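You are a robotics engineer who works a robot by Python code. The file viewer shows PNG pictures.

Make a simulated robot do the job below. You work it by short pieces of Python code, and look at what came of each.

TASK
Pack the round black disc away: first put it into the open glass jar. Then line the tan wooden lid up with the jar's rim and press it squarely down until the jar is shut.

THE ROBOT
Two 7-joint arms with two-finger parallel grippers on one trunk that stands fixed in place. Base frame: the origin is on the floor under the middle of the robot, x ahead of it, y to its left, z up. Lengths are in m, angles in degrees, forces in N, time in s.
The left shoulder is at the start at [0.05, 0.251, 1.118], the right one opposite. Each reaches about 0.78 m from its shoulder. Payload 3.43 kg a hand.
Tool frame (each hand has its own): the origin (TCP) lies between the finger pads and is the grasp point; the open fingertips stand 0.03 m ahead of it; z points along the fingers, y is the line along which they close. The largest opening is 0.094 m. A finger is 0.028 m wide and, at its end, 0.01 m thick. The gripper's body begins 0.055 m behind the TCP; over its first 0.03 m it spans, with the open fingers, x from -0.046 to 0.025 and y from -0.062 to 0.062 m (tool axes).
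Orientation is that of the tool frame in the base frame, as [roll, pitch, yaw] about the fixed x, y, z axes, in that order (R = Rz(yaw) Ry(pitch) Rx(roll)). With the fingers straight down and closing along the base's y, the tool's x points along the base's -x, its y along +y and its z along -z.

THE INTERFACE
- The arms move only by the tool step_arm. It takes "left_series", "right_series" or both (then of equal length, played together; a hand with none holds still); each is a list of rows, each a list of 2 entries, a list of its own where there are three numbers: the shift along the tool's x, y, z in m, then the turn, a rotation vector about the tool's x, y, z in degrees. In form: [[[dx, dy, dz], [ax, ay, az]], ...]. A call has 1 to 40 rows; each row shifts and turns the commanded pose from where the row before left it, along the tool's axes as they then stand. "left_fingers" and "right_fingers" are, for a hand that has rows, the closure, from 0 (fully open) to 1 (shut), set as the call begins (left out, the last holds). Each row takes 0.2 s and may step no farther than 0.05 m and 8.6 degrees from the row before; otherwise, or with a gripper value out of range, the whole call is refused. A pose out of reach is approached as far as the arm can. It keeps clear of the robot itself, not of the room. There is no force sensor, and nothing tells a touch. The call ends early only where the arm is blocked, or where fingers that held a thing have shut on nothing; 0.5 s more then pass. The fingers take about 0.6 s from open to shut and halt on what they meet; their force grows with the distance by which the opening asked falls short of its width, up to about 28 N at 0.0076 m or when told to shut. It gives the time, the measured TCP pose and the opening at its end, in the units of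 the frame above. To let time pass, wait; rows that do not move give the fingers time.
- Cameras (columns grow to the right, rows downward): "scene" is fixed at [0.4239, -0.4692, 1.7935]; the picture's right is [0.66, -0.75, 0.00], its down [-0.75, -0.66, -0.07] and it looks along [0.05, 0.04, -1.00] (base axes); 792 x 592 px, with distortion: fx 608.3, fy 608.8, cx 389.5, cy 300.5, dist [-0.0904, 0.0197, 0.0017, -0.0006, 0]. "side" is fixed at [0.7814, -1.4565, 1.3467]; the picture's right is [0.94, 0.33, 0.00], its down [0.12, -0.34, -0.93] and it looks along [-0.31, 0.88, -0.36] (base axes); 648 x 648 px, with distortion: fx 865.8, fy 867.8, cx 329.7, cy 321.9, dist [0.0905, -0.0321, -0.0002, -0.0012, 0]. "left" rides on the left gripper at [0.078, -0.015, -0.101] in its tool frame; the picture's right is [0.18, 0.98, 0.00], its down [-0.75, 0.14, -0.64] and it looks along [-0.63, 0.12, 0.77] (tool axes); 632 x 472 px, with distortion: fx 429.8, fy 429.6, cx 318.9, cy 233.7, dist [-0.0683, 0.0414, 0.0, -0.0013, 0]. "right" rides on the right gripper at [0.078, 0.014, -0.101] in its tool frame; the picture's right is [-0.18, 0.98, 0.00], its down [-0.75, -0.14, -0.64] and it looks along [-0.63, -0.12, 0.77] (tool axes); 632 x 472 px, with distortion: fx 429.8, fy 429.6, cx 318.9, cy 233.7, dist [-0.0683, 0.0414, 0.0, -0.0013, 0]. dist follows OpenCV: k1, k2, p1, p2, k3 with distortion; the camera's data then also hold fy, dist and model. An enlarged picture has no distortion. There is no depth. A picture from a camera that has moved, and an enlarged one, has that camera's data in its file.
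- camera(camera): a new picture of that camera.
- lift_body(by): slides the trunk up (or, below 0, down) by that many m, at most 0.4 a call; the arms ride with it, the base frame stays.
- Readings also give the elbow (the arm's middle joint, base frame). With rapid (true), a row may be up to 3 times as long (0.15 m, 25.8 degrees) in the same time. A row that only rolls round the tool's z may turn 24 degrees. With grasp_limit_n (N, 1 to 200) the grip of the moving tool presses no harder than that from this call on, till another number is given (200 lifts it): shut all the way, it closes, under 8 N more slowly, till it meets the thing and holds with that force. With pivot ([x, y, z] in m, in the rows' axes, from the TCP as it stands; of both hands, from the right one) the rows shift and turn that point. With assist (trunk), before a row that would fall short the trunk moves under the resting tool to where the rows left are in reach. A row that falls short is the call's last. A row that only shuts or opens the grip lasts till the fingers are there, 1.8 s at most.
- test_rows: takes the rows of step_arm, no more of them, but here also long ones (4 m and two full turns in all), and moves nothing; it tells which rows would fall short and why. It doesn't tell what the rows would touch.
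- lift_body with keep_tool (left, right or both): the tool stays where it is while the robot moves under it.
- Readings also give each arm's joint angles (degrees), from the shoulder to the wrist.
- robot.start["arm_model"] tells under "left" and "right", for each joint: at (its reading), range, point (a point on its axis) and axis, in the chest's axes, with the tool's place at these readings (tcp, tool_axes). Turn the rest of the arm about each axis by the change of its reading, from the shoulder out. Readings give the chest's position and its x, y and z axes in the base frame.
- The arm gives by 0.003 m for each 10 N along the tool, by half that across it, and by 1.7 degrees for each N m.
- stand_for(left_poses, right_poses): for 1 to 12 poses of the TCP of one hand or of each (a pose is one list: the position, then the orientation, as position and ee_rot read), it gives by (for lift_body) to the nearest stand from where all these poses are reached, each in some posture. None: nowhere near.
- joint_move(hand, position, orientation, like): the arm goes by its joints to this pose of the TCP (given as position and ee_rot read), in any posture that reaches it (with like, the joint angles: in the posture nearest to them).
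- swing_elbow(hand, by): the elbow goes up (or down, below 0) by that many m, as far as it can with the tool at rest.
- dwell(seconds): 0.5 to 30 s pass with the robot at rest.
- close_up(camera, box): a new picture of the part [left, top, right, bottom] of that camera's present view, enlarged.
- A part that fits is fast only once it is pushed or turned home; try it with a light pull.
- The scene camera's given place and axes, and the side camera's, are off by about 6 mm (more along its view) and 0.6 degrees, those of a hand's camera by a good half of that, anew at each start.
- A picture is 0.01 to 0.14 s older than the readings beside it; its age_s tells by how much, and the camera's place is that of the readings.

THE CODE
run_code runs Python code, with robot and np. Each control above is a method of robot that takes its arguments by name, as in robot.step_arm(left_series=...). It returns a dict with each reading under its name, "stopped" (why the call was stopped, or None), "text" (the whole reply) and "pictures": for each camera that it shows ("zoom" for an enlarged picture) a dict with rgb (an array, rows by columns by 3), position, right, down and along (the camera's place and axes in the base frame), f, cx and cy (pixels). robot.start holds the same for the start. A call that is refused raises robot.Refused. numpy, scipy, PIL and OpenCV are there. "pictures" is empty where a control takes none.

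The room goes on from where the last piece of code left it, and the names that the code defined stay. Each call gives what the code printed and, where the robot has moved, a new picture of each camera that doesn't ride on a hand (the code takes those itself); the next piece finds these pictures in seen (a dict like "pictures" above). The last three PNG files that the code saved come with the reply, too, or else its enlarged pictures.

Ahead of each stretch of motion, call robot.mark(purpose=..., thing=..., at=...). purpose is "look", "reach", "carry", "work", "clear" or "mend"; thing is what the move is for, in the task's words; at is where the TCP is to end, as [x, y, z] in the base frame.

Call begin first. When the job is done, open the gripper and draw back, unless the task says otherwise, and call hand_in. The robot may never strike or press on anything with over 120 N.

Request:
begin()

```text
The code runs in /workdir/runs/start0.
t: 0.0
left_position: [0.3378, -0.0514, 1.1551]
left_ee_rot: [179.9, 0.0, 180.0]
left_grip_width: 0.0939
left_joint angles: [117.0, -1.8, -76.0, 79.7, -64.7, 106.2, -91.5]
left_elbow: [0.3115, 0.2212, 1.2556]
right_position: [0.3039, -0.3485, 1.0574]
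right_ee_rot: [180.0, 0.1, 179.8]
right_grip_width: 0.0941
right_joint angles: [-6.9, 109.2, 26.8, 125.9, -63.3, 93.6, -137.5]
right_elbow: [0.0822, -0.5304, 1.2217]
trunk travel left (down, up): [-0.333, 0.099]
chest position: [0.0007, -0.0007, 1.1179]
chest axes: [[1.0, 0.0, 0.0], [0.0, 1.0, 0.0], [0.0, 0.0, 1.0]]
at 0 s; pictures: scene, side
```

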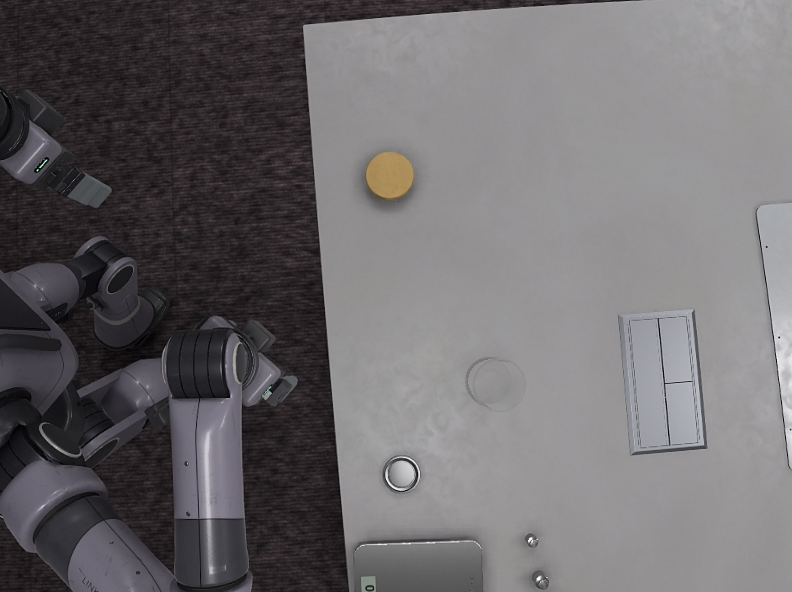

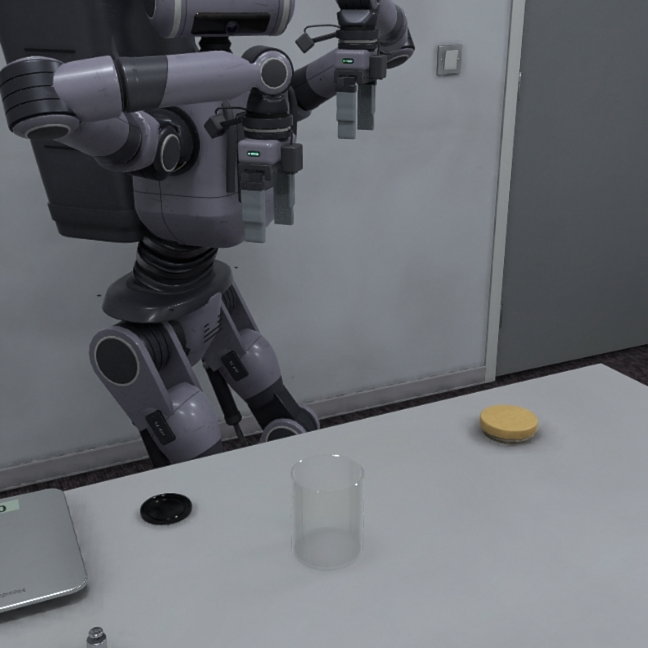

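```python
import json
s=robot.start
print({k:v for k,v in s.items() if k not in('pictures',)})
for c,p in s['pictures'].items():
    print(c,{k:v for k,v in p.items() if k!='rgb'})
from PIL import Image
a=robot.close_up(camera='side',box=[120,470,220,550])
b=robot.close_up(camera='side',box=[258,440,398,580])
c=robot.close_up(camera='side',box=[460,385,560,465])
print({k:v for k,v in a['pictures']['zoom'].items() if k!='rgb'}, a['pictures']['zoom']['rgb'].shape)
Z={'sd':a,'sj':b,'sl':c}
```

```text
{'stopped': None, 'text': 't: 0.0\nleft_position: [0.3378, -0.0514, 1.1551]\nleft_ee_rot: [179.9, 0.0, 180.0]\nleft_grip_width: 0.0939\nleft_joint angles: [117.0, -1.8, -76.0, 79.7, -64.7, 106.2, -91.5]\nleft_elbow: [0.3115, 0.2212, 1.2556]\nright_position: [0.3039, -0.3485, 1.0574]\nright_ee_rot: [180.0, 0.1, 179.8]\nright_grip_width: 0.0941\nright_joint angles: [-6.9, 109.2, 26.8, 125.9, -63.3, 93.6, -137.5]\nright_elbow: [0.0822, -0.5304, 1.2217]\ntrunk travel left (down, up): [-0.333, 0.099]\nchest position: [0.0007, -0.0007, 1.1179]\nchest axes: [[1.0, 0.0, 0.0], [0.0, 1.0, 0.0], [0.0, 0.0, 1.0]]', 't': 0.0, 'left_position': [0.3378, -0.0514, 1.1551], 'left_ee_rot': [179.9, 0.0, 180.0], 'left_grip_width': 0.0939, 'left_joint angles': [117.0, -1.8, -76.0, 79.7, -64.7, 106.2, -91.5], 'left_elbow': [0.3115, 0.2212, 1.2556], 'right_position': [0.3039, -0.3485, 1.0574], 'right_ee_rot': [180.0, 0.1, 179.8], 'right_grip_width': 0.0941, 'right_joint angles': [-6.9, 109.2, 26.8, 125.9, -63.3, 93.6, -137.5], 'right_elbow': [0.0822, -0.5304, 1.2217], 'trunk travel left (down, up)': [-0.333, 0.099], 'chest position': [0.0007, -0.0007, 1.1179], 'chest axes': [[1.0, 0.0, 0.0], [0.0, 1.0, 0.0], [0.0, 0.0, 1.0]], 'arm_model': {'left': {'at': [116.98, -1.79, -76.05, 79.7, -64.71, 106.18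, -91.47], 'range': [[-66.0, 170.0], [-23.0, 147.0], [-147.0, 147.0], [2.0, 144.0], [-164.0, 164.0], [-115.0, 115.0], [-172.0, 172.0]], 'point': [[0.05, 0.1867, 0.0], [0.05, 0.2511, 0.0], [0.1295, 0.2484, 0.0405], [0.3124, 0.2225, 0.139], [0.3327, 0.1368, 0.1729], [0.3376, -0.0512, 0.2275], [0.3376, -0.0512, 0.1725]], 'axis': [[0.0, -1.0, 0.0], [-0.4536, 0.0, 0.8912], [-0.8907, 0.0312, -0.4534], [0.4336, -0.241, -0.8683], [-0.0252, 0.96, -0.279], [0.9997, 0.0262, -0.0001], [0.0001, 0.0004, 1.0]], 'slides': [False, False, False, False, False, False, False], 'tcp': [0.3376, -0.0512, 0.0375], 'tool_axes': [[-1.0, -0.0005, 0.0001], [-0.0005, 1.0, -0.0004], [-0.0001, -0.0004, -1.0]]}, 'right': {'at': [-6.91, 109.16, 26.75, 125.9, -63.32, 93.64, -137.47], 'range': [[-66.0, 170.0], [-23.0, 147.0], [-147.0, 147.0], [2.0, 144.0], [-164.0, 164.0], [-115.0, 115.0], [-172.0, 172.0]], 'point': [[0.05, -0.1867, 0.0], [0.05, -0.2511, 0.0], [0.0535, -0.3355, 0.0291], [0.0805, -0.5293, 0.1032], [0.16, -0.4808, 0.1181], [0.3042, -0.3489, 0.1306], [0.3043, -0.3489, 0.0756]], 'axis': [[0.0, -1.0, 0.0], [-0.9927, 0.0, 0.1203], [0.0395, -0.9446, 0.3258], [-0.3454, 0.293, 0.8915], [0.7364, 0.6735, 0.0639], [-0.6749, 0.7379, -0.0004], [0.0005, -0.0001, -1.0]], 'slides': [False, False, False, False, False, False, False], 'tcp': [0.3043, -0.3489, -0.0594], 'tool_axes': [[-1.0, 0.0016, -0.0005], [0.0016, 1.0, -0.0001], [0.0005, -0.0001, -1.0]]}}}
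scene {'position': array([ 0.4239, -0.4692,  1.7935]), 'right': array([ 0.6579, -0.7531,  0.    ]), 'down': array([-0.7514, -0.6564, -0.0674]), 'along': array([ 0.0508,  0.0443, -0.9977]), 'f': 608.3, 'cx': 389.5, 'cy': 300.5, 'fy': 608.8, 'dist': array([-0.0904,  0.0197,  0.0017, -0.0006,  0.    ]), 'model': 'radial', 'age_s': 0.107}
right {'position': array([ 0.2267, -0.3357,  1.16  ]), 'right': array([1.859e-01, 9.825e-01, 4.000e-04]), 'down': array([ 0.7531, -0.1429,  0.6421]), 'along': array([ 0.6311, -0.119 , -0.7666]), 'f': 429.8, 'cx': 318.9, 'cy': 233.7, 'fy': 429.6, 'dist': array([-0.0683,  0.0414,  0.    , -0.0013,  0.    ]), 'model': 'radial', 'age_s': 0.108}
left {'position': array([ 0.2602, -0.0669,  1.2561]), 'right': array([-1.848e-01,  9.828e-01, -9.000e-04]), 'down': array([0.7532, 0.1422, 0.6423]), 'along': array([ 0.6314,  0.118 , -0.7665]), 'f': 429.8, 'cx': 318.9, 'cy': 233.7, 'fy': 429.6, 'dist': array([-0.0683,  0.0414,  0.    , -0.0013,  0.    ]), 'model': 'radial', 'age_s': 0.142}
side {'position': array([ 0.7814, -1.4565,  1.3467]), 'right': array([0.9429, 0.3331, 0.    ]), 'down': array([ 0.1188, -0.3362, -0.9342]), 'along': array([-0.3112,  0.8809, -0.3566]), 'f': 865.8, 'cx': 329.7, 'cy': 321.9, 'fy': 867.8, 'dist': array([ 0.0905, -0.0321, -0.0002, -0.0012,  0.    ]), 'model': 'radial', 'age_s': 0.116}
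{'position': array([ 0.7814, -1.4565,  1.3467]), 'right': array([0.9429, 0.3331, 0.    ]), 'down': array([ 0.1188, -0.3362, -0.9342]), 'along': array([-0.3112,  0.8809, -0.3566]), 'f': 5659.6, 'cx': 1359.0, 'cy': -893.6, 'age_s': 0.116} (648, 648, 3)
at 0 s; pictures: 002_zoom.png, 003_zoom.png, 004_zoom.png
```

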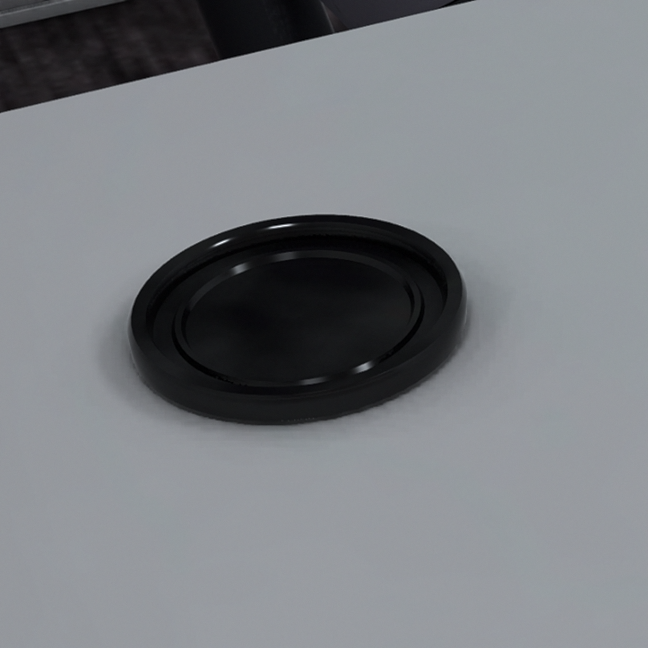

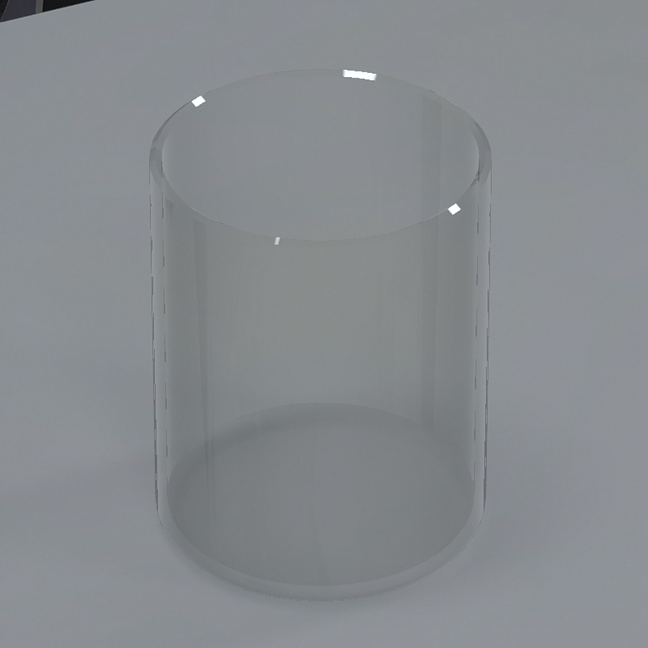

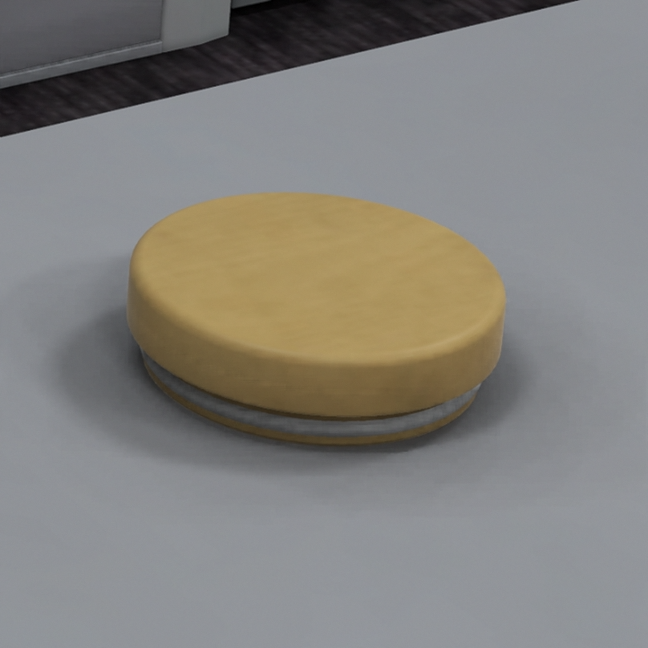

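```python
Z['td']=robot.close_up(camera='scene',box=[352,434,452,514])
Z['tj']=robot.close_up(camera='scene',box=[446,344,546,424])
Z['tl']=robot.close_up(camera='scene',box=[340,135,440,215])
for k in Z:
    p=Z[k]['pictures']['zoom']; Z[k]=p
    print(k,p['f'],p['cx'],p['cy'],p['rgb'].shape)
```

```text
sd 5659.6 1359.0 -893.6 (648, 648, 3)
sj 4016.3 331.4 -541.6 (648, 648, 3)
sl 5659.6 -849.1 -345.6 (648, 648, 3)
td 4371.3 304.8 -961.7 (588, 792, 3)
tj 4413.8 -382.7 -315.5 (588, 792, 3)
tl 4399.5 391.8 1206.7 (588, 792, 3)
at 0 s; pictures: 005_zoom.png, 006_zoom.png, 007_zoom.png
```

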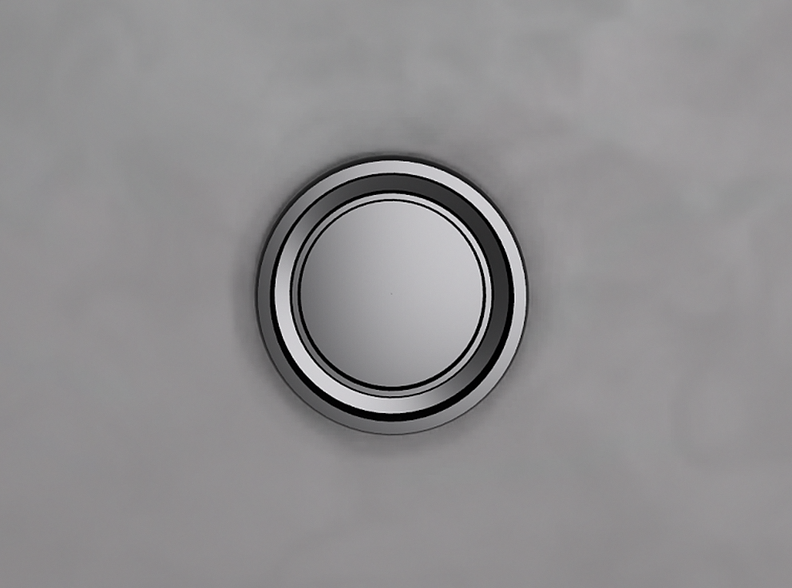

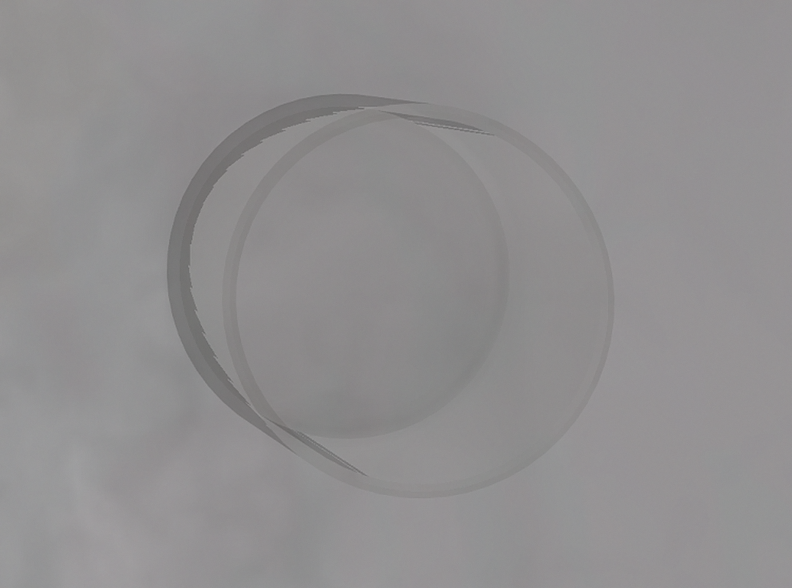

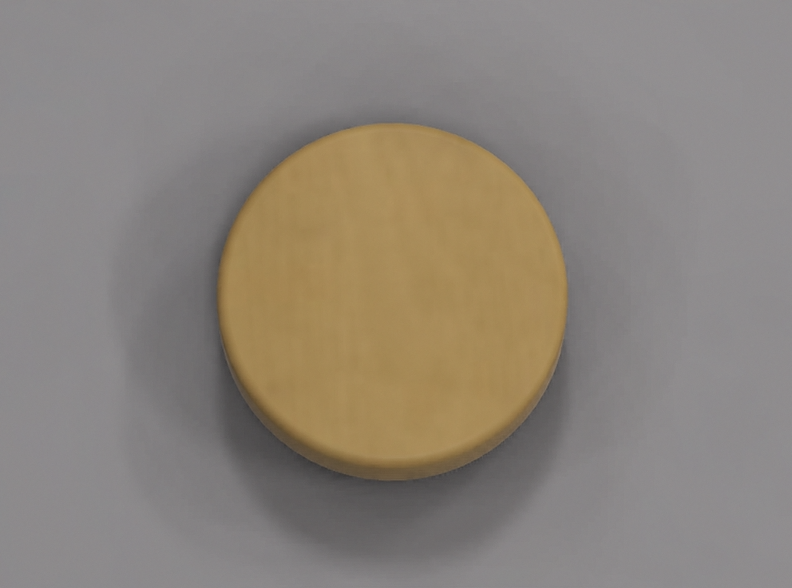

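```python
R0=robot.camera(camera='right')['pictures']['right']; L0=robot.camera(camera='left')['pictures']['left']
Image.fromarray(R0['rgb']).save('r0.png');Image.fromarray(L0['rgb']).save('l0.png')
```

```text
at 0 s; pictures: r0.png, l0.png
```

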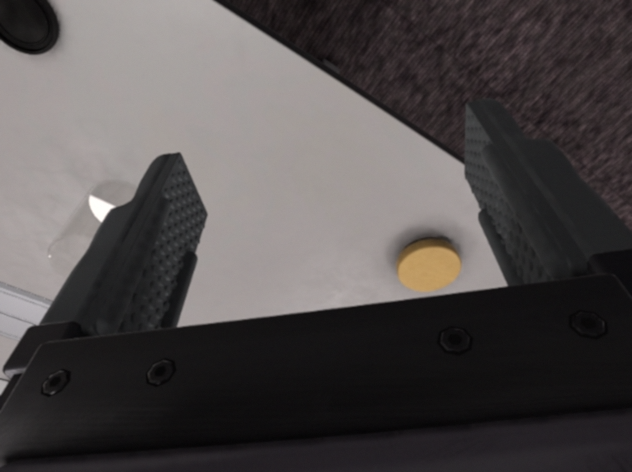

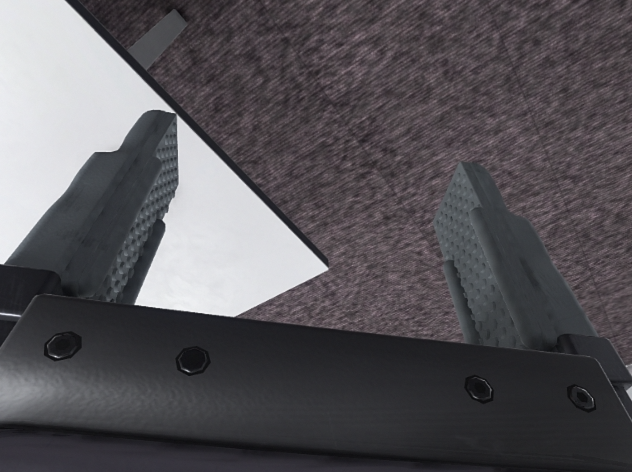

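```python
import cv2
from scipy.spatial.transform import Rotation as Rot
from scipy.optimize import least_squares
def Kof(p): return np.array([[p['f'],0,p['cx']],[0,p.get('fy',p['f']),p['cy']],[0,0,1.]])
def Rof(p):
    M=np.array([p['right'],p['down'],p['along']],float); u,_,v=np.linalg.svd(M); return u@v
def dof(p): return np.array(p.get('dist',np.zeros(5)),float)
def ray(p,uv):
    uv=np.array(uv,float).reshape(-1,1,2)
    n=cv2.undistortPoints(uv,Kof(p),dof(p)).reshape(-1,2)
    d=np.c_[n,np.ones(len(n))]@Rof(p)
    return d/np.linalg.norm(d,axis=1,keepdims=True)
def proj(p,X):
    X=np.array(X,float).reshape(-1,3)
    c=(X-np.array(p['position']))@Rof(p).T
    return cv2.projectPoints(c,np.zeros(3),np.zeros(3),Kof(p),dof(p))[0].reshape(-1,2)
def onz(p,uv,z):
    d=ray(p,uv); o=np.array(p['position']); return o+d*((z-o[2])/d[:,2])[:,None]
def tri(obs):
    A=np.zeros((3,3));b=np.zeros(3)
    for p,uv in obs:
        d=ray(p,uv)[0];M=np.eye(3)-np.outer(d,d);A+=M;b+=M@np.array(p['position'])
    X=np.linalg.solve(A,b)
    return X,[np.linalg.norm(np.cross(X-np.array(p['position']),ray(p,uv)[0])) for p,uv in obs]
np.set_printoptions(precision=4,suppress=True)
print('disc top',tri([(Z['sd'],(297,304)),(Z['td'],(392,296))]))
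print('jar rim',tri([(Z['sj'],(321,157)),(Z['tj'],(418,300))]))
print('jar bot',tri([(Z['sj'],(321,505)),(Z['tj'],(342,270))]))
print('lid top',tri([(Z['sl'],(317,277)),(Z['tl'],(393,295))]))
print('lid top',tri([(Z['sl'],(317,277)),(Z['tl'],(393,295)),(R0,(429.5,269))]))
Z['rl']=robot.close_up(camera='right',box=[380,225,480,305])['pictures']['zoom']
Z['rd']=robot.close_up(camera='right',box=[0,0,100,80])['pictures']['zoom']
Z['rj']=robot.close_up(camera='right',box=[20,165,180,295])['pictures']['zoom']
```

```text
disc top (array([ 0.2683, -0.6338,  0.7361]), [np.float64(0.002937115269717587), np.float64(0.002937115269717576)])
jar rim (array([ 0.4887, -0.6437,  0.8326]), [np.float64(0.0026450596469536855), np.float64(0.0026450596469537037)])
jar bot (array([ 0.4888, -0.644 ,  0.7308]), [np.float64(0.0026114710465773663), np.float64(0.0026114710465773823)])
lid top (array([ 0.645 , -0.2779,  0.7526]), [np.float64(0.0023865843886870263), np.float64(0.002386584388687012)])
lid top (array([ 0.6457, -0.2722,  0.7521]), [np.float64(0.0017001462483274882), np.float64(0.006809734327315793), np.float64(0.007430376180521204)])
at 0 s; pictures: 010_zoom.png, 011_zoom.png, 012_zoom.png
```

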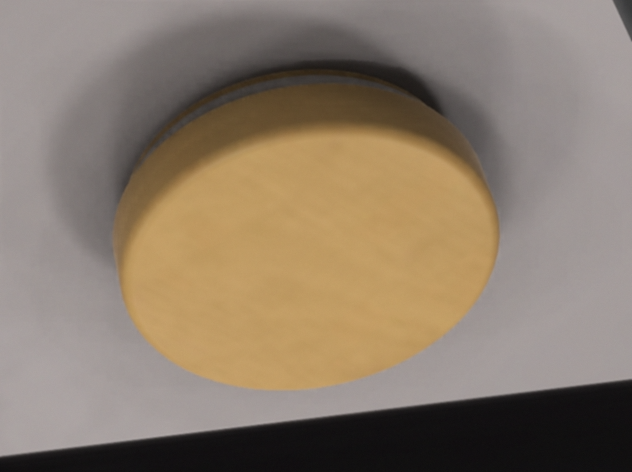

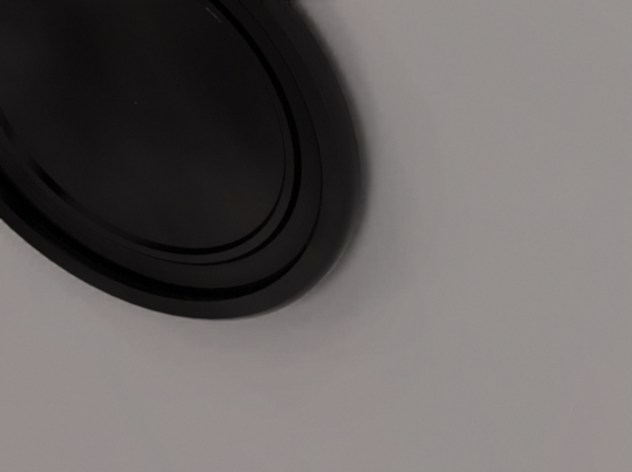

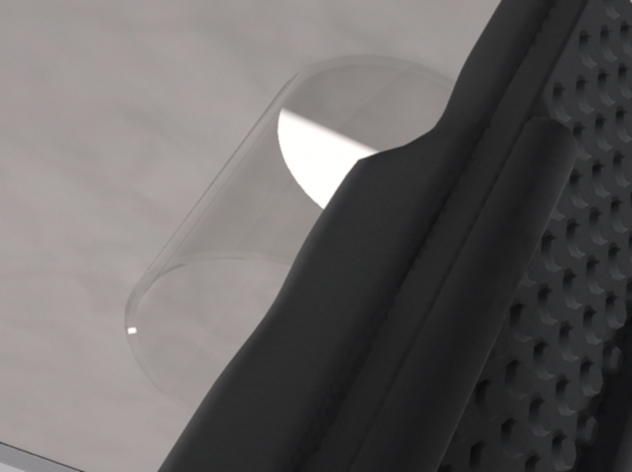

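```python
def Rtool(head,tilt):
    # head: heading (deg) of the direction the fingers lean toward (-x tool); tilt: lean from straight down
    R0_=np.diag([-1.,1,-1])
    return Rot.from_euler('z',head,degrees=True).as_matrix()@Rot.from_euler('y',-tilt,degrees=True).as_matrix()@R0_
def eul(R): return Rot.from_matrix(R).as_euler('xyz',degrees=True)
def Rm(e): return Rot.from_euler('xyz',e,degrees=True).as_matrix()
print(Rtool(0,15))
D=np.array([0.268,-0.634,0.729]);J=np.array([0.489,-0.644,0.833]);Ld=np.array([0.645,-0.275,0.752])
def pose(tip,head,tilt):
    R=Rtool(head,tilt); return list(np.array(tip)-0.03*R[:,2])+list(eul(R))
for name,tip,head in [('disc',D,-40),('jar',J,-40),('jar hi',J+[0,0,.05],-40),('lid',Ld-[0,0,.013],0),('lid',Ld-[0,0,.013],-20),('jar',J,-20)]:
    for tilt in (0,10,15,20):
        r=robot.stand_for(right_poses=[[float(x) for x in pose(tip,head,tilt)]])
        print(name,head,tilt,r['text'][:200].replace('\n',' | '))
```

```text
[[-0.9659  0.      0.2588]
 [ 0.      1.      0.    ]
 [-0.2588  0.     -0.9659]]
disc -40 0 by: 0.0
disc -40 10 by: 0.0
disc -40 15 by: 0.0
disc -40 20 by: 0.0
jar -40 0 by: None
jar -40 10 by: 0.0
jar -40 15 by: 0.0
jar -40 20 by: -0.1
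jar hi -40 0 by: None
jar hi -40 10 by: 0.0
jar hi -40 15 by: 0.0
jar hi -40 20 by: 0.0
lid 0 0 by: None
lid 0 10 by: None
lid 0 15 by: -0.1
lid 0 20 by: -0.1
lid -20 0 by: None
lid -20 10 by: None
lid -20 15 by: -0.1
lid -20 20 by: -0.1
jar -20 0 by: None
jar -20 10 by: -0.1
jar -20 15 by: 0.0
jar -20 20 by: -0.1
at 0 s; pictures: scene, side
```

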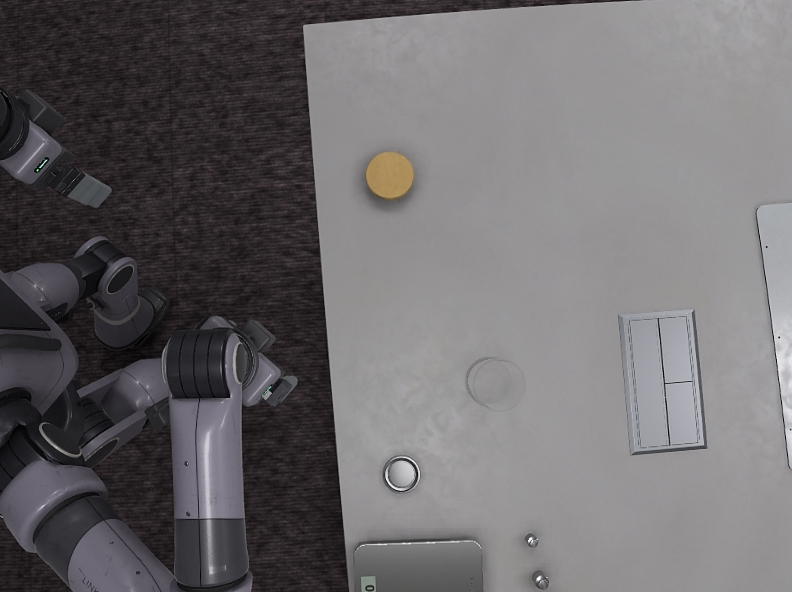

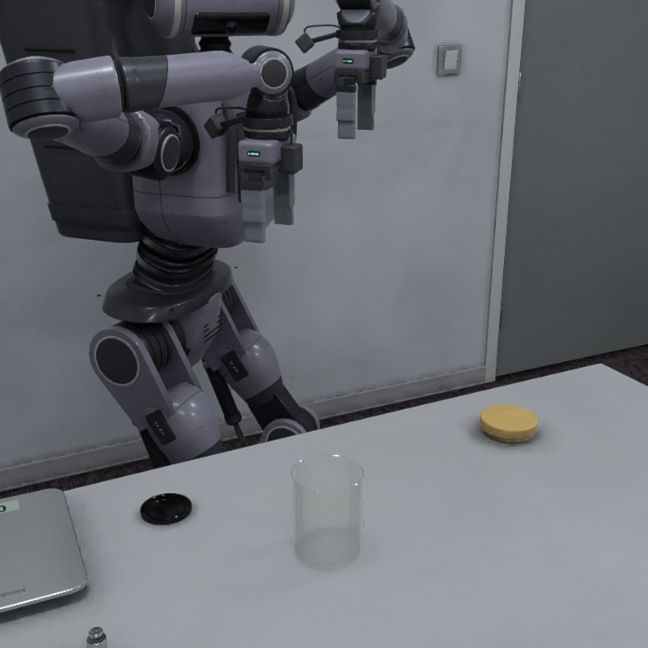

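```python
AM=s['arm_model']['right']
def fk(q):
    T=np.eye(4);pts=[]
    for i in range(7):
        a=np.array(AM['axis'][i]);p=np.array(AM['point'][i])
        pts.append(T[:3,:3]@p+T[:3,3])
        R=Rot.from_rotvec(a/np.linalg.norm(a)*np.radians(q[i]-AM['at'][i])).as_matrix()
        M=np.eye(4);M[:3,:3]=R;M[:3,3]=p-R@p;T=T@M
    return T[:3,:3]@np.array(AM['tcp'])+T[:3,3],T[:3,:3]@np.array(AM['tool_axes']).T,np.array(pts)
for e in (2,10,20,30,40,50,60,90):
    q=list(AM['at']);q[3]=e;_,_,P=fk(q);print(e,np.linalg.norm(P[5]-P[1]))
sh=np.array([0.05,-0.251,1.118])
for name,tip,head in [('disc',D,-40),('jar',J,-40),('lid',Ld-[0,0,.013],0)]:
    for tilt in (0,10,15,20,25,30):
        w=tip-0.22*Rtool(head,tilt)[:,2]
        print(name,tilt,[round(np.linalg.norm(w-sh-[0,0,b]),3) for b in (0,-.05,-.1,-.15)])
from scipy.spatial.transform import Slerp
def rows_from(p0,R0_,poses):
    rows=[]
    for p,R in poses:
        rows.append([[float(x) for x in R0_.T@(p-p0)],[float(x) for x in Rot.from_matrix(R0_.T@R).as_rotvec(degrees=True)]])
        p0,R0_=p,R
    return rows
def seg(p0,Ra,p1,Rb,n,ease=True):
    sl=Slerp([0,1],Rot.from_matrix([Ra,Rb]));out=[]
    for i in range(1,n+1):
        t=i/n
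        if ease:t=0.5-0.5*np.cos(np.pi*t)
        out.append((p0+(p1-p0)*t,sl(min(t,1)).as_matrix()))
    return out
def tp(tip,head,tilt):
    R=Rtool(head,tilt);return np.array(tip,float)-0.03*R[:,2],R
p0=np.array(s['right_position']);Ra=Rm(s['right_ee_rot'])
for tl in (20,25,30):
    way=[tp(D+[0,0,.08],-40,10),tp(D,-40,10),tp(D+[0,0,.14],-40,10),tp(J+[0,0,.04],-40,10),tp(J,-40,10),tp(J+[0,0,.04],-40,10),tp(Ld+[0,0,.06],0,tl),tp(Ld-[0,0,.013],0,tl),tp(Ld+[0,0,.12],0,tl),tp(J+[0,0,.04],-40,tl),tp(J,-40,tl)]
    print(tl,robot.test_rows(right_series=rows_from(p0,Ra,way))['text'])
Z['sg']=robot.close_up(camera='side',box=[205,130,325,250])['pictures']['zoom']
Z['tg']=robot.close_up(camera='scene',box=[215,330,335,420])['pictures']['zoom']
```

```text
2 0.5862129857446345
10 0.5868622946831483
20 0.5836553091968129
30 0.5760075740550595
40 0.5639773426316942
50 0.5476562556777022
60 0.5271686518287931
90 0.4424193736842885
disc 0 [np.float64(0.472), np.float64(0.456), np.float64(0.446), np.float64(0.441)]
disc 10 [np.float64(0.44), np.float64(0.423), np.float64(0.412), np.float64(0.406)]
disc 15 [np.float64(0.426), np.float64(0.408), np.float64(0.395), np.float64(0.389)]
disc 20 [np.float64(0.413), np.float64(0.394), np.float64(0.38), np.float64(0.372)]
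disc 25 [np.float64(0.402), np.float64(0.381), np.float64(0.366), np.float64(0.357)]
disc 30 [np.float64(0.393), np.float64(0.371), np.float64(0.354), np.float64(0.343)]
jar 0 [np.float64(0.593), np.float64(0.589), np.float64(0.59), np.float64(0.595)]
jar 10 [np.float64(0.555), np.float64(0.551), np.float64(0.552), np.float64(0.557)]
jar 15 [np.float64(0.537), np.float64(0.533), np.float64(0.533), np.float64(0.538)]
jar 20 [np.float64(0.52), np.float64(0.515), np.float64(0.514), np.float64(0.519)]
jar 25 [np.float64(0.504), np.float64(0.498), np.float64(0.497), np.float64(0.5)]
jar 30 [np.float64(0.489), np.float64(0.481), np.float64(0.479), np.float64(0.482)]
lid 0 [np.float64(0.616), np.float64(0.605), np.float64(0.598), np.float64(0.596)]
lid 10 [np.float64(0.58), np.float64(0.569), np.float64(0.561), np.float64(0.557)]
lid 15 [np.float64(0.564), np.float64(0.551), np.float64(0.543), np.float64(0.539)]
lid 20 [np.float64(0.548), np.float64(0.534), np.float64(0.525), np.float64(0.521)]
lid 25 [np.float64(0.534), np.float64(0.519), np.float64(0.509), np.float64(0.503)]
lid 30 [np.float64(0.521), np.float64(0.505), np.float64(0.494), np.float64(0.487)]
20 every row is in reach
25 every row is in reach
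30 every row is in reach
at 0 s; pictures: scene, side, 041_zoom.png, 042_zoom.png
```

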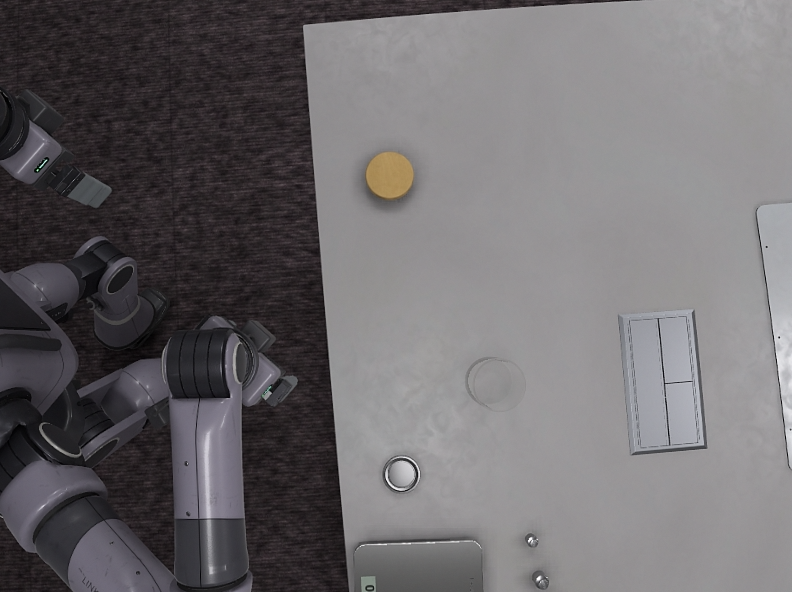

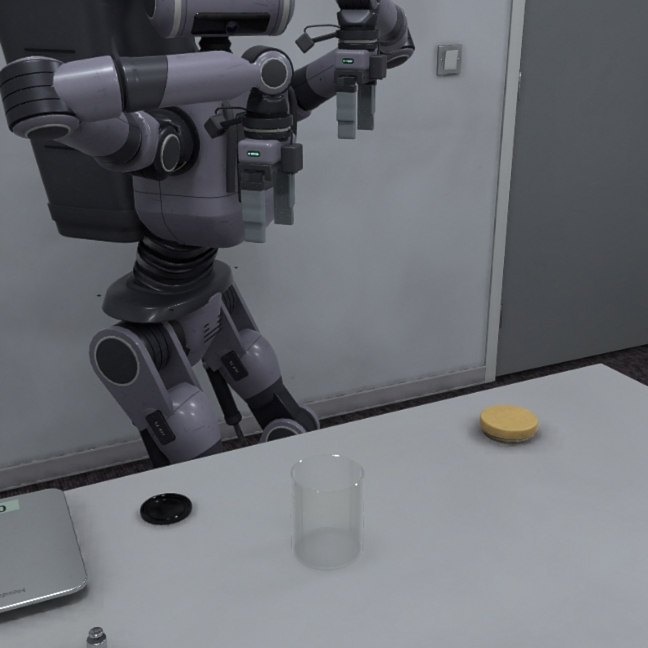

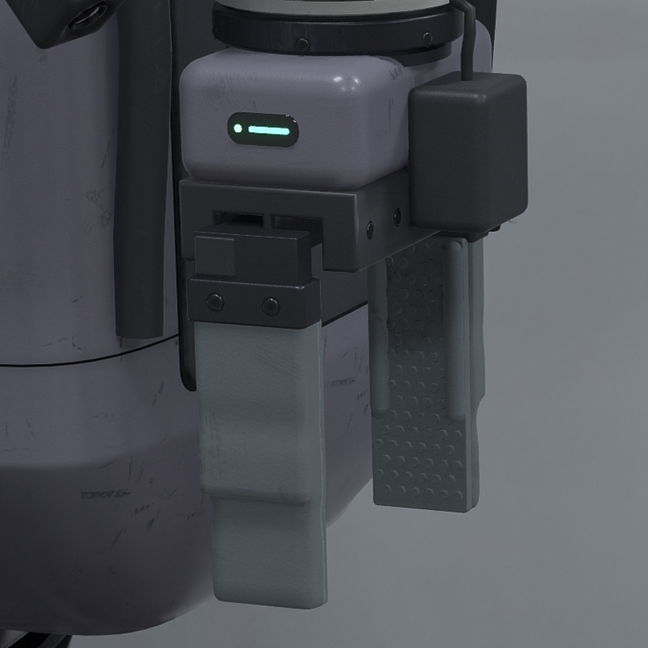

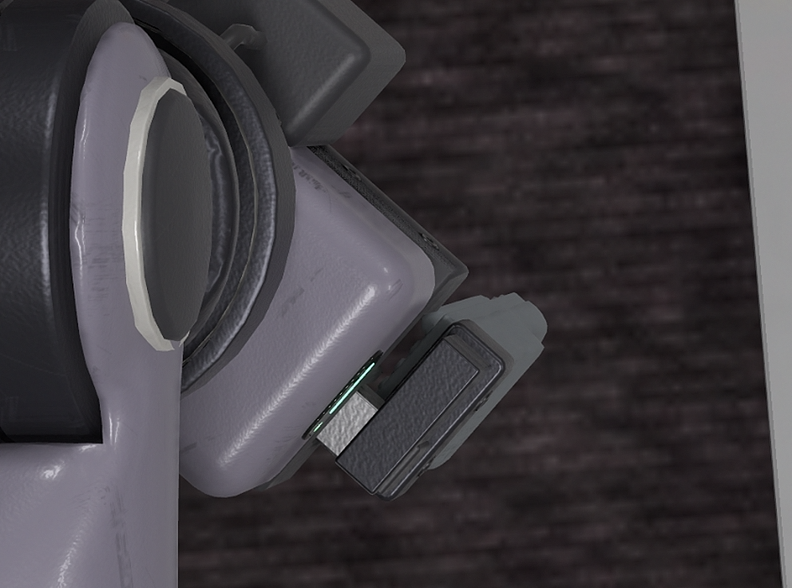

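```python
from PIL import ImageDraw
def st(r): return np.array(r['right_position']),Rm(r['right_ee_rot']),r['right_grip_width']
def tipc(w): return np.array([[x,y*w/2,0.03] for y in(-1,1) for x in(-0.014,0.014)])
def draw(p,polys,name,pts=None,gain=1.0):
    im=Image.fromarray(np.clip(p['rgb']*gain,0,255).astype(np.uint8));d=ImageDraw.Draw(im)
    for P in polys:
        uv=proj(p,P);d.line([tuple(x) for x in uv],fill=(255,0,0),width=1)
    if pts is not None:
        for u,v in proj(p,pts): d.ellipse([u-2,v-2,u+2,v+2],outline=(0,255,0))
    im.save(name)
S0=st(s)
W=S0[0]+tipc(S0[2])@S0[1].T
print(proj(Z['sg'],W)); print(proj(R0,W))
Z['rf1']=robot.close_up(camera='right',box=[130,135,250,225])['pictures']['zoom']
Z['rf2']=robot.close_up(camera='right',box=[420,90,560,195])['pictures']['zoom']
print(proj(Z['rf1'],W),proj(Z['rf2'],W))
draw(Z['sg'],[],'a.png',W,1.4);draw(Z['rf1'],[],'b.png',W,1.5);draw(Z['rf2'],[],'c.png',W,2.5)
```

```text
[[343.8789 587.4213]
 [243.4629 577.7715]
 [481.5223 500.2769]
 [386.6345 491.8475]]
[[210.7202 213.1621]
 [183.6831 150.2024]
 [457.5276 175.6272]
 [458.8299 103.3486]]
[[ 427.4383  410.6295]
 [ 284.5984   82.4155]
 [1710.1362  214.5156]
 [1720.3488 -165.0674]] [[ -912.1887   550.6917]
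 [-1032.2723   274.7665]
 [  166.1585   385.8213]
 [  174.7441    66.7109]]
at 0 s; pictures: a.png, b.png, c.png
```

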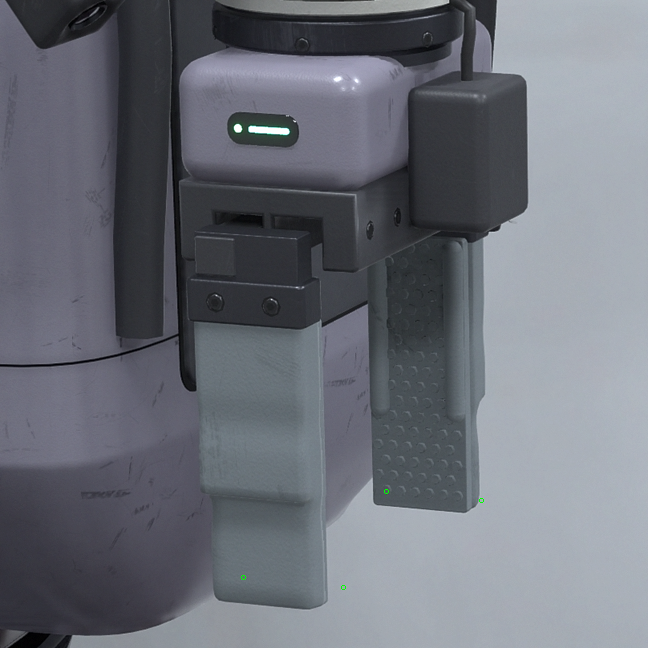

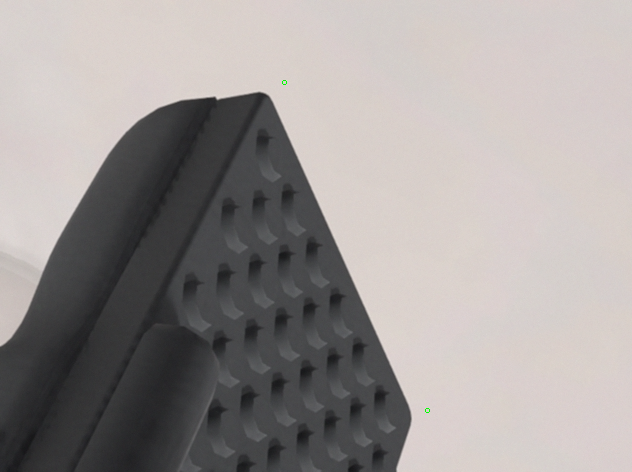

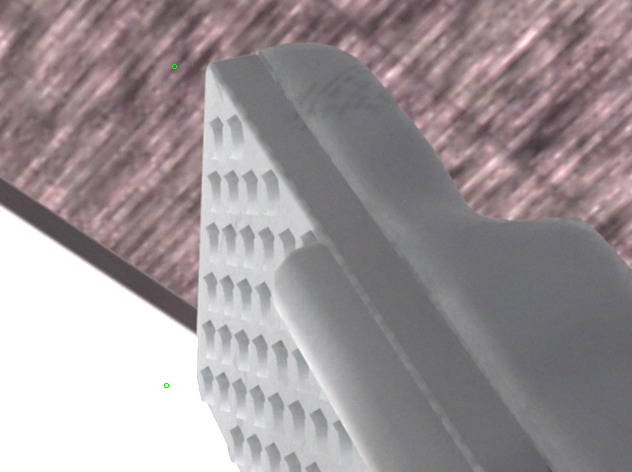

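```python
cmd=[S0[0].copy(),S0[1].copy()]
LOG=[]
def go(poses,**kw):
    rows=rows_from(cmd[0],cmd[1],poses)
    r=robot.step_arm(right_series=rows,**kw)
    cmd[0],cmd[1]=poses[-1][0].copy(),poses[-1][1].copy()
    p,R,w=st(r);LOG.append(r)
    print('stopped',r['stopped'],'t',r['t'],'pos',p,'err',p-cmd[0],'rot err',Rot.from_matrix(R@cmd[1].T).as_rotvec(degrees=True),'w',w)
    print(r['right_joint angles'],r['right_elbow'],r['chest position'])
    return r
def zoom_at(cam,p,X,half):
    u,v=proj(p,X)[0];h,w=p['rgb'].shape[:2];hy=half*h/w
    u=min(max(u,half),w-half);v=min(max(v,hy),h-hy)
    return robot.close_up(camera=cam,box=[int(u-half),int(v-hy),int(u+half),int(v+hy)])['pictures']['zoom']
D=np.array([0.269,-0.631,0.732])
g=tp(D+[0,0,0.05],-40,0)
robot.mark(purpose='reach',thing='round black disc',at=[0.269,-0.631,0.763])
r=go(seg(cmd[0],cmd[1],g[0],g[1],14))
S1=st(r)
R1=robot.camera(camera='right')['pictures']['right'];Image.fromarray(R1['rgb']).save('r1.png')
```

```text
stopped None t 3.2 pos [ 0.269  -0.6321  0.8121] err [ 0.     -0.0011  0.0001] rot err [0.269  0.1662 0.2997] w 0.0941
[-40.0, 68.8, 37.8, 86.3, -105.5, 85.1, -156.7] [0.0005, -0.5318, 1.0359] [0.0007, -0.0007, 1.1176]
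at 3 s; pictures: scene, side, r1.png
```

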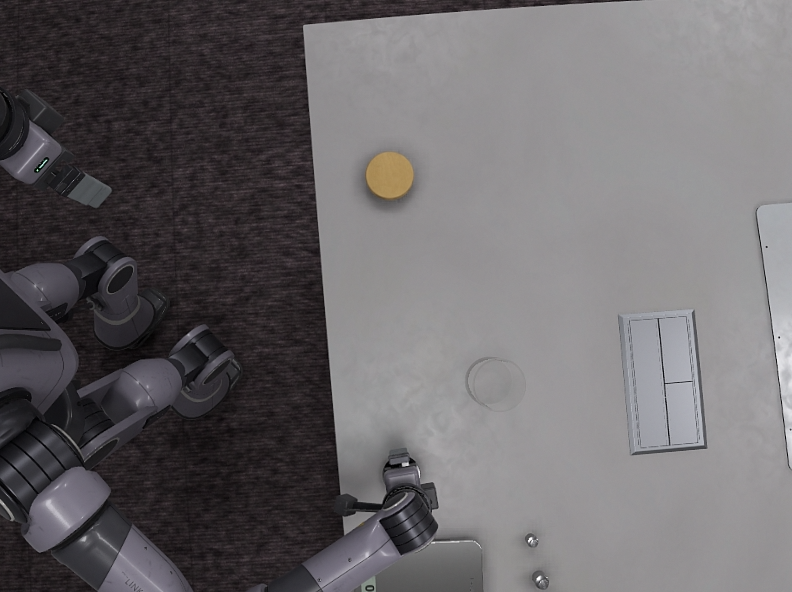

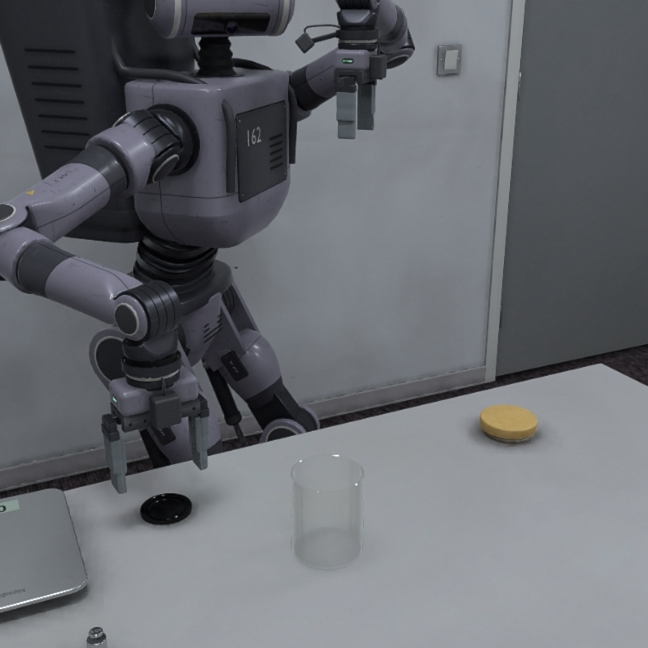

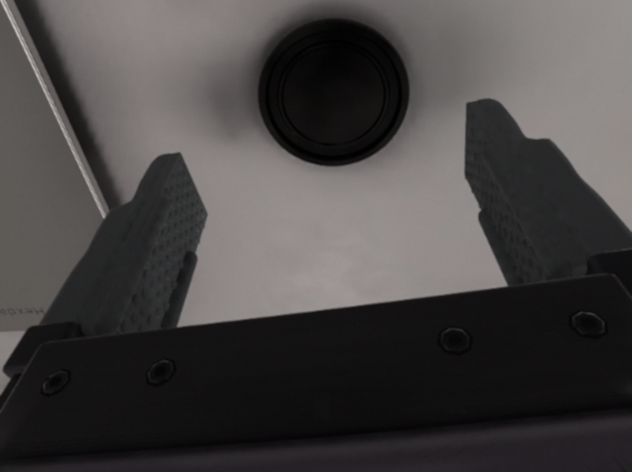

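```python
Z['sg1']=robot.close_up(camera='side',box=[95,410,220,535])['pictures']['zoom']
Z['rd1']=robot.close_up(camera='right',box=[220,5,448,175])['pictures']['zoom']
Z['tg1']=robot.close_up(camera='scene',box=[352,434,452,514])['pictures']['zoom']
W1=S1[0]+tipc(0.0972)@S1[1].T
print(proj(Z['sg1'],W1),proj(Z['tg1'],W1))
draw(Z['sg1'],[],'a.png',W1,1.4);draw(Z['rd1'],[],'b.png',None,4.);draw(Z['tg1'],[],'c.png',W1,1.3)
```

```text
[[171.694  415.4564]
 [133.0461 360.6265]
 [559.5483 304.7743]
 [514.7541 254.4285]] [[490.6541 525.2045]
 [368.7629 545.4567]
 [421.6659  96.1513]
 [300.5137 116.0829]]
at 3 s; pictures: a.png, b.png, c.png
```

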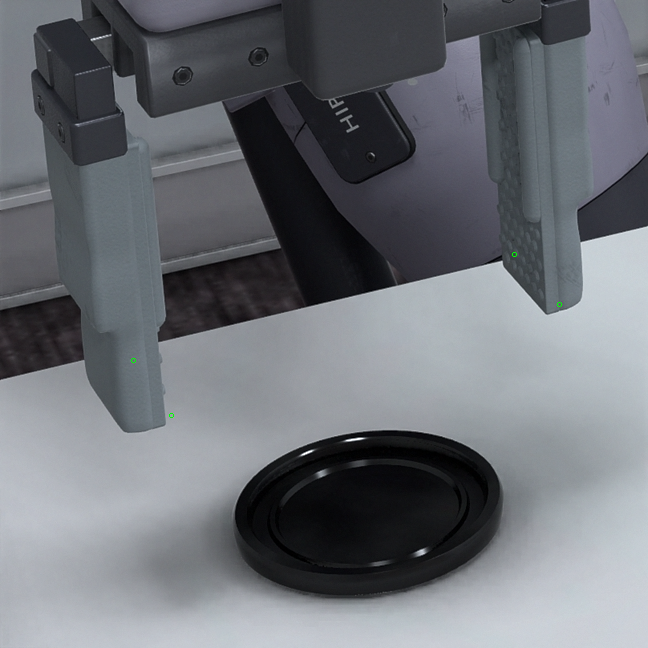

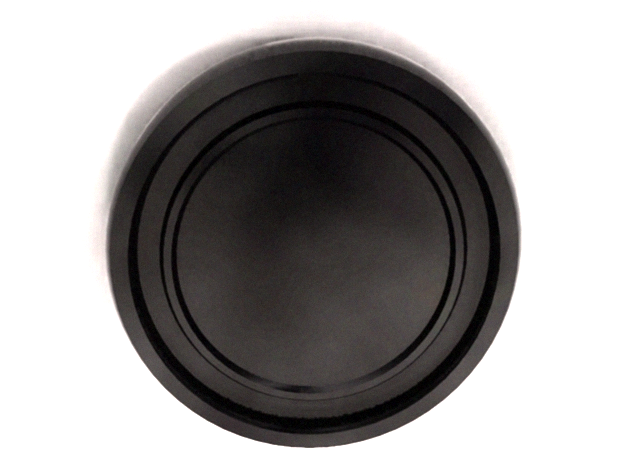

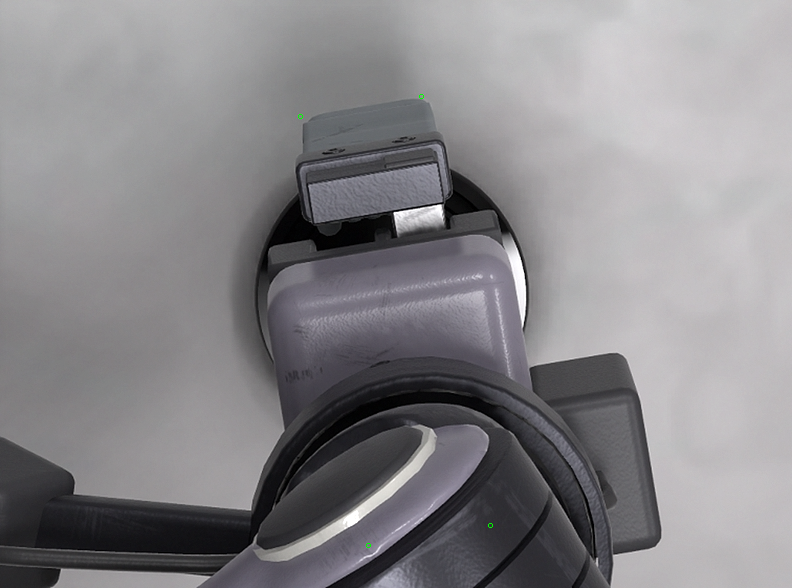

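```python
def contour(mask):
    mask=cv2.morphologyEx(mask.astype(np.uint8),cv2.MORPH_CLOSE,np.ones((5,5),np.uint8))
    cs,_=cv2.findContours(mask,cv2.RETR_EXTERNAL,cv2.CHAIN_APPROX_NONE);return cs
def pick(mask,uv):
    for c in contour(mask):
        if cv2.pointPolygonTest(cv2.convexHull(c),uv,False)>0 and len(c)>150: return c.reshape(-1,2).astype(float)
def gray(p): return cv2.GaussianBlur(p['rgb'].astype(float).mean(2),(0,0),0.6)
def tan(p,t=22):
    a=cv2.GaussianBlur(p['rgb'].astype(float),(0,0),0.8);return a[...,0]-a[...,2]>t
C={}
C['sd']=pick(gray(Z['sd'])<65,(297,310));C['td']=pick(gray(Z['td'])<100,(392,296));C['rd1']=pick(gray(Z['rd1'])<40,(315,245))
C['sl']=pick(tan(Z['sl'],18),(317,280));C['tl']=pick(tan(Z['tl'],28),(393,295));C['rl']=pick(tan(Z['rl'],30),(310,260))
for k,c in C.items(): print(k,c.min(0),c.max(0))
ims=[]
for k,c in C.items():
    im=Z[k]['rgb'].copy();cv2.polylines(im,[cv2.convexHull(c.astype(np.int32))],True,(255,0,0),1)
    m=c.mean(0).astype(int);im=np.pad(im,((230,230),(230,230),(0,0)))[m[1]:m[1]+460,m[0]:m[0]+460];ims.append(im)
Image.fromarray(np.vstack([np.hstack(ims[:3]),np.hstack(ims[3:])])).save('a.png')
def enh(p,lo,hi): return np.clip((p['rgb'].astype(float)-lo)/(hi-lo)*255,0,255).astype(np.uint8)
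Image.fromarray(enh(Z['sj'],105,160)).save('b.png');Image.fromarray(enh(Z['tj'],110,160)).save('c.png')
```

```text
sd [130. 215.] [464. 425.]
td [252. 152.] [529. 435.]
rd1 [106.  36.] [519. 447.]
sl [128. 192.] [505. 420.]
tl [217. 123.] [567. 479.]
rl [113.  84.] [499. 390.]
at 3 s; pictures: a.png, b.png, c.png
```

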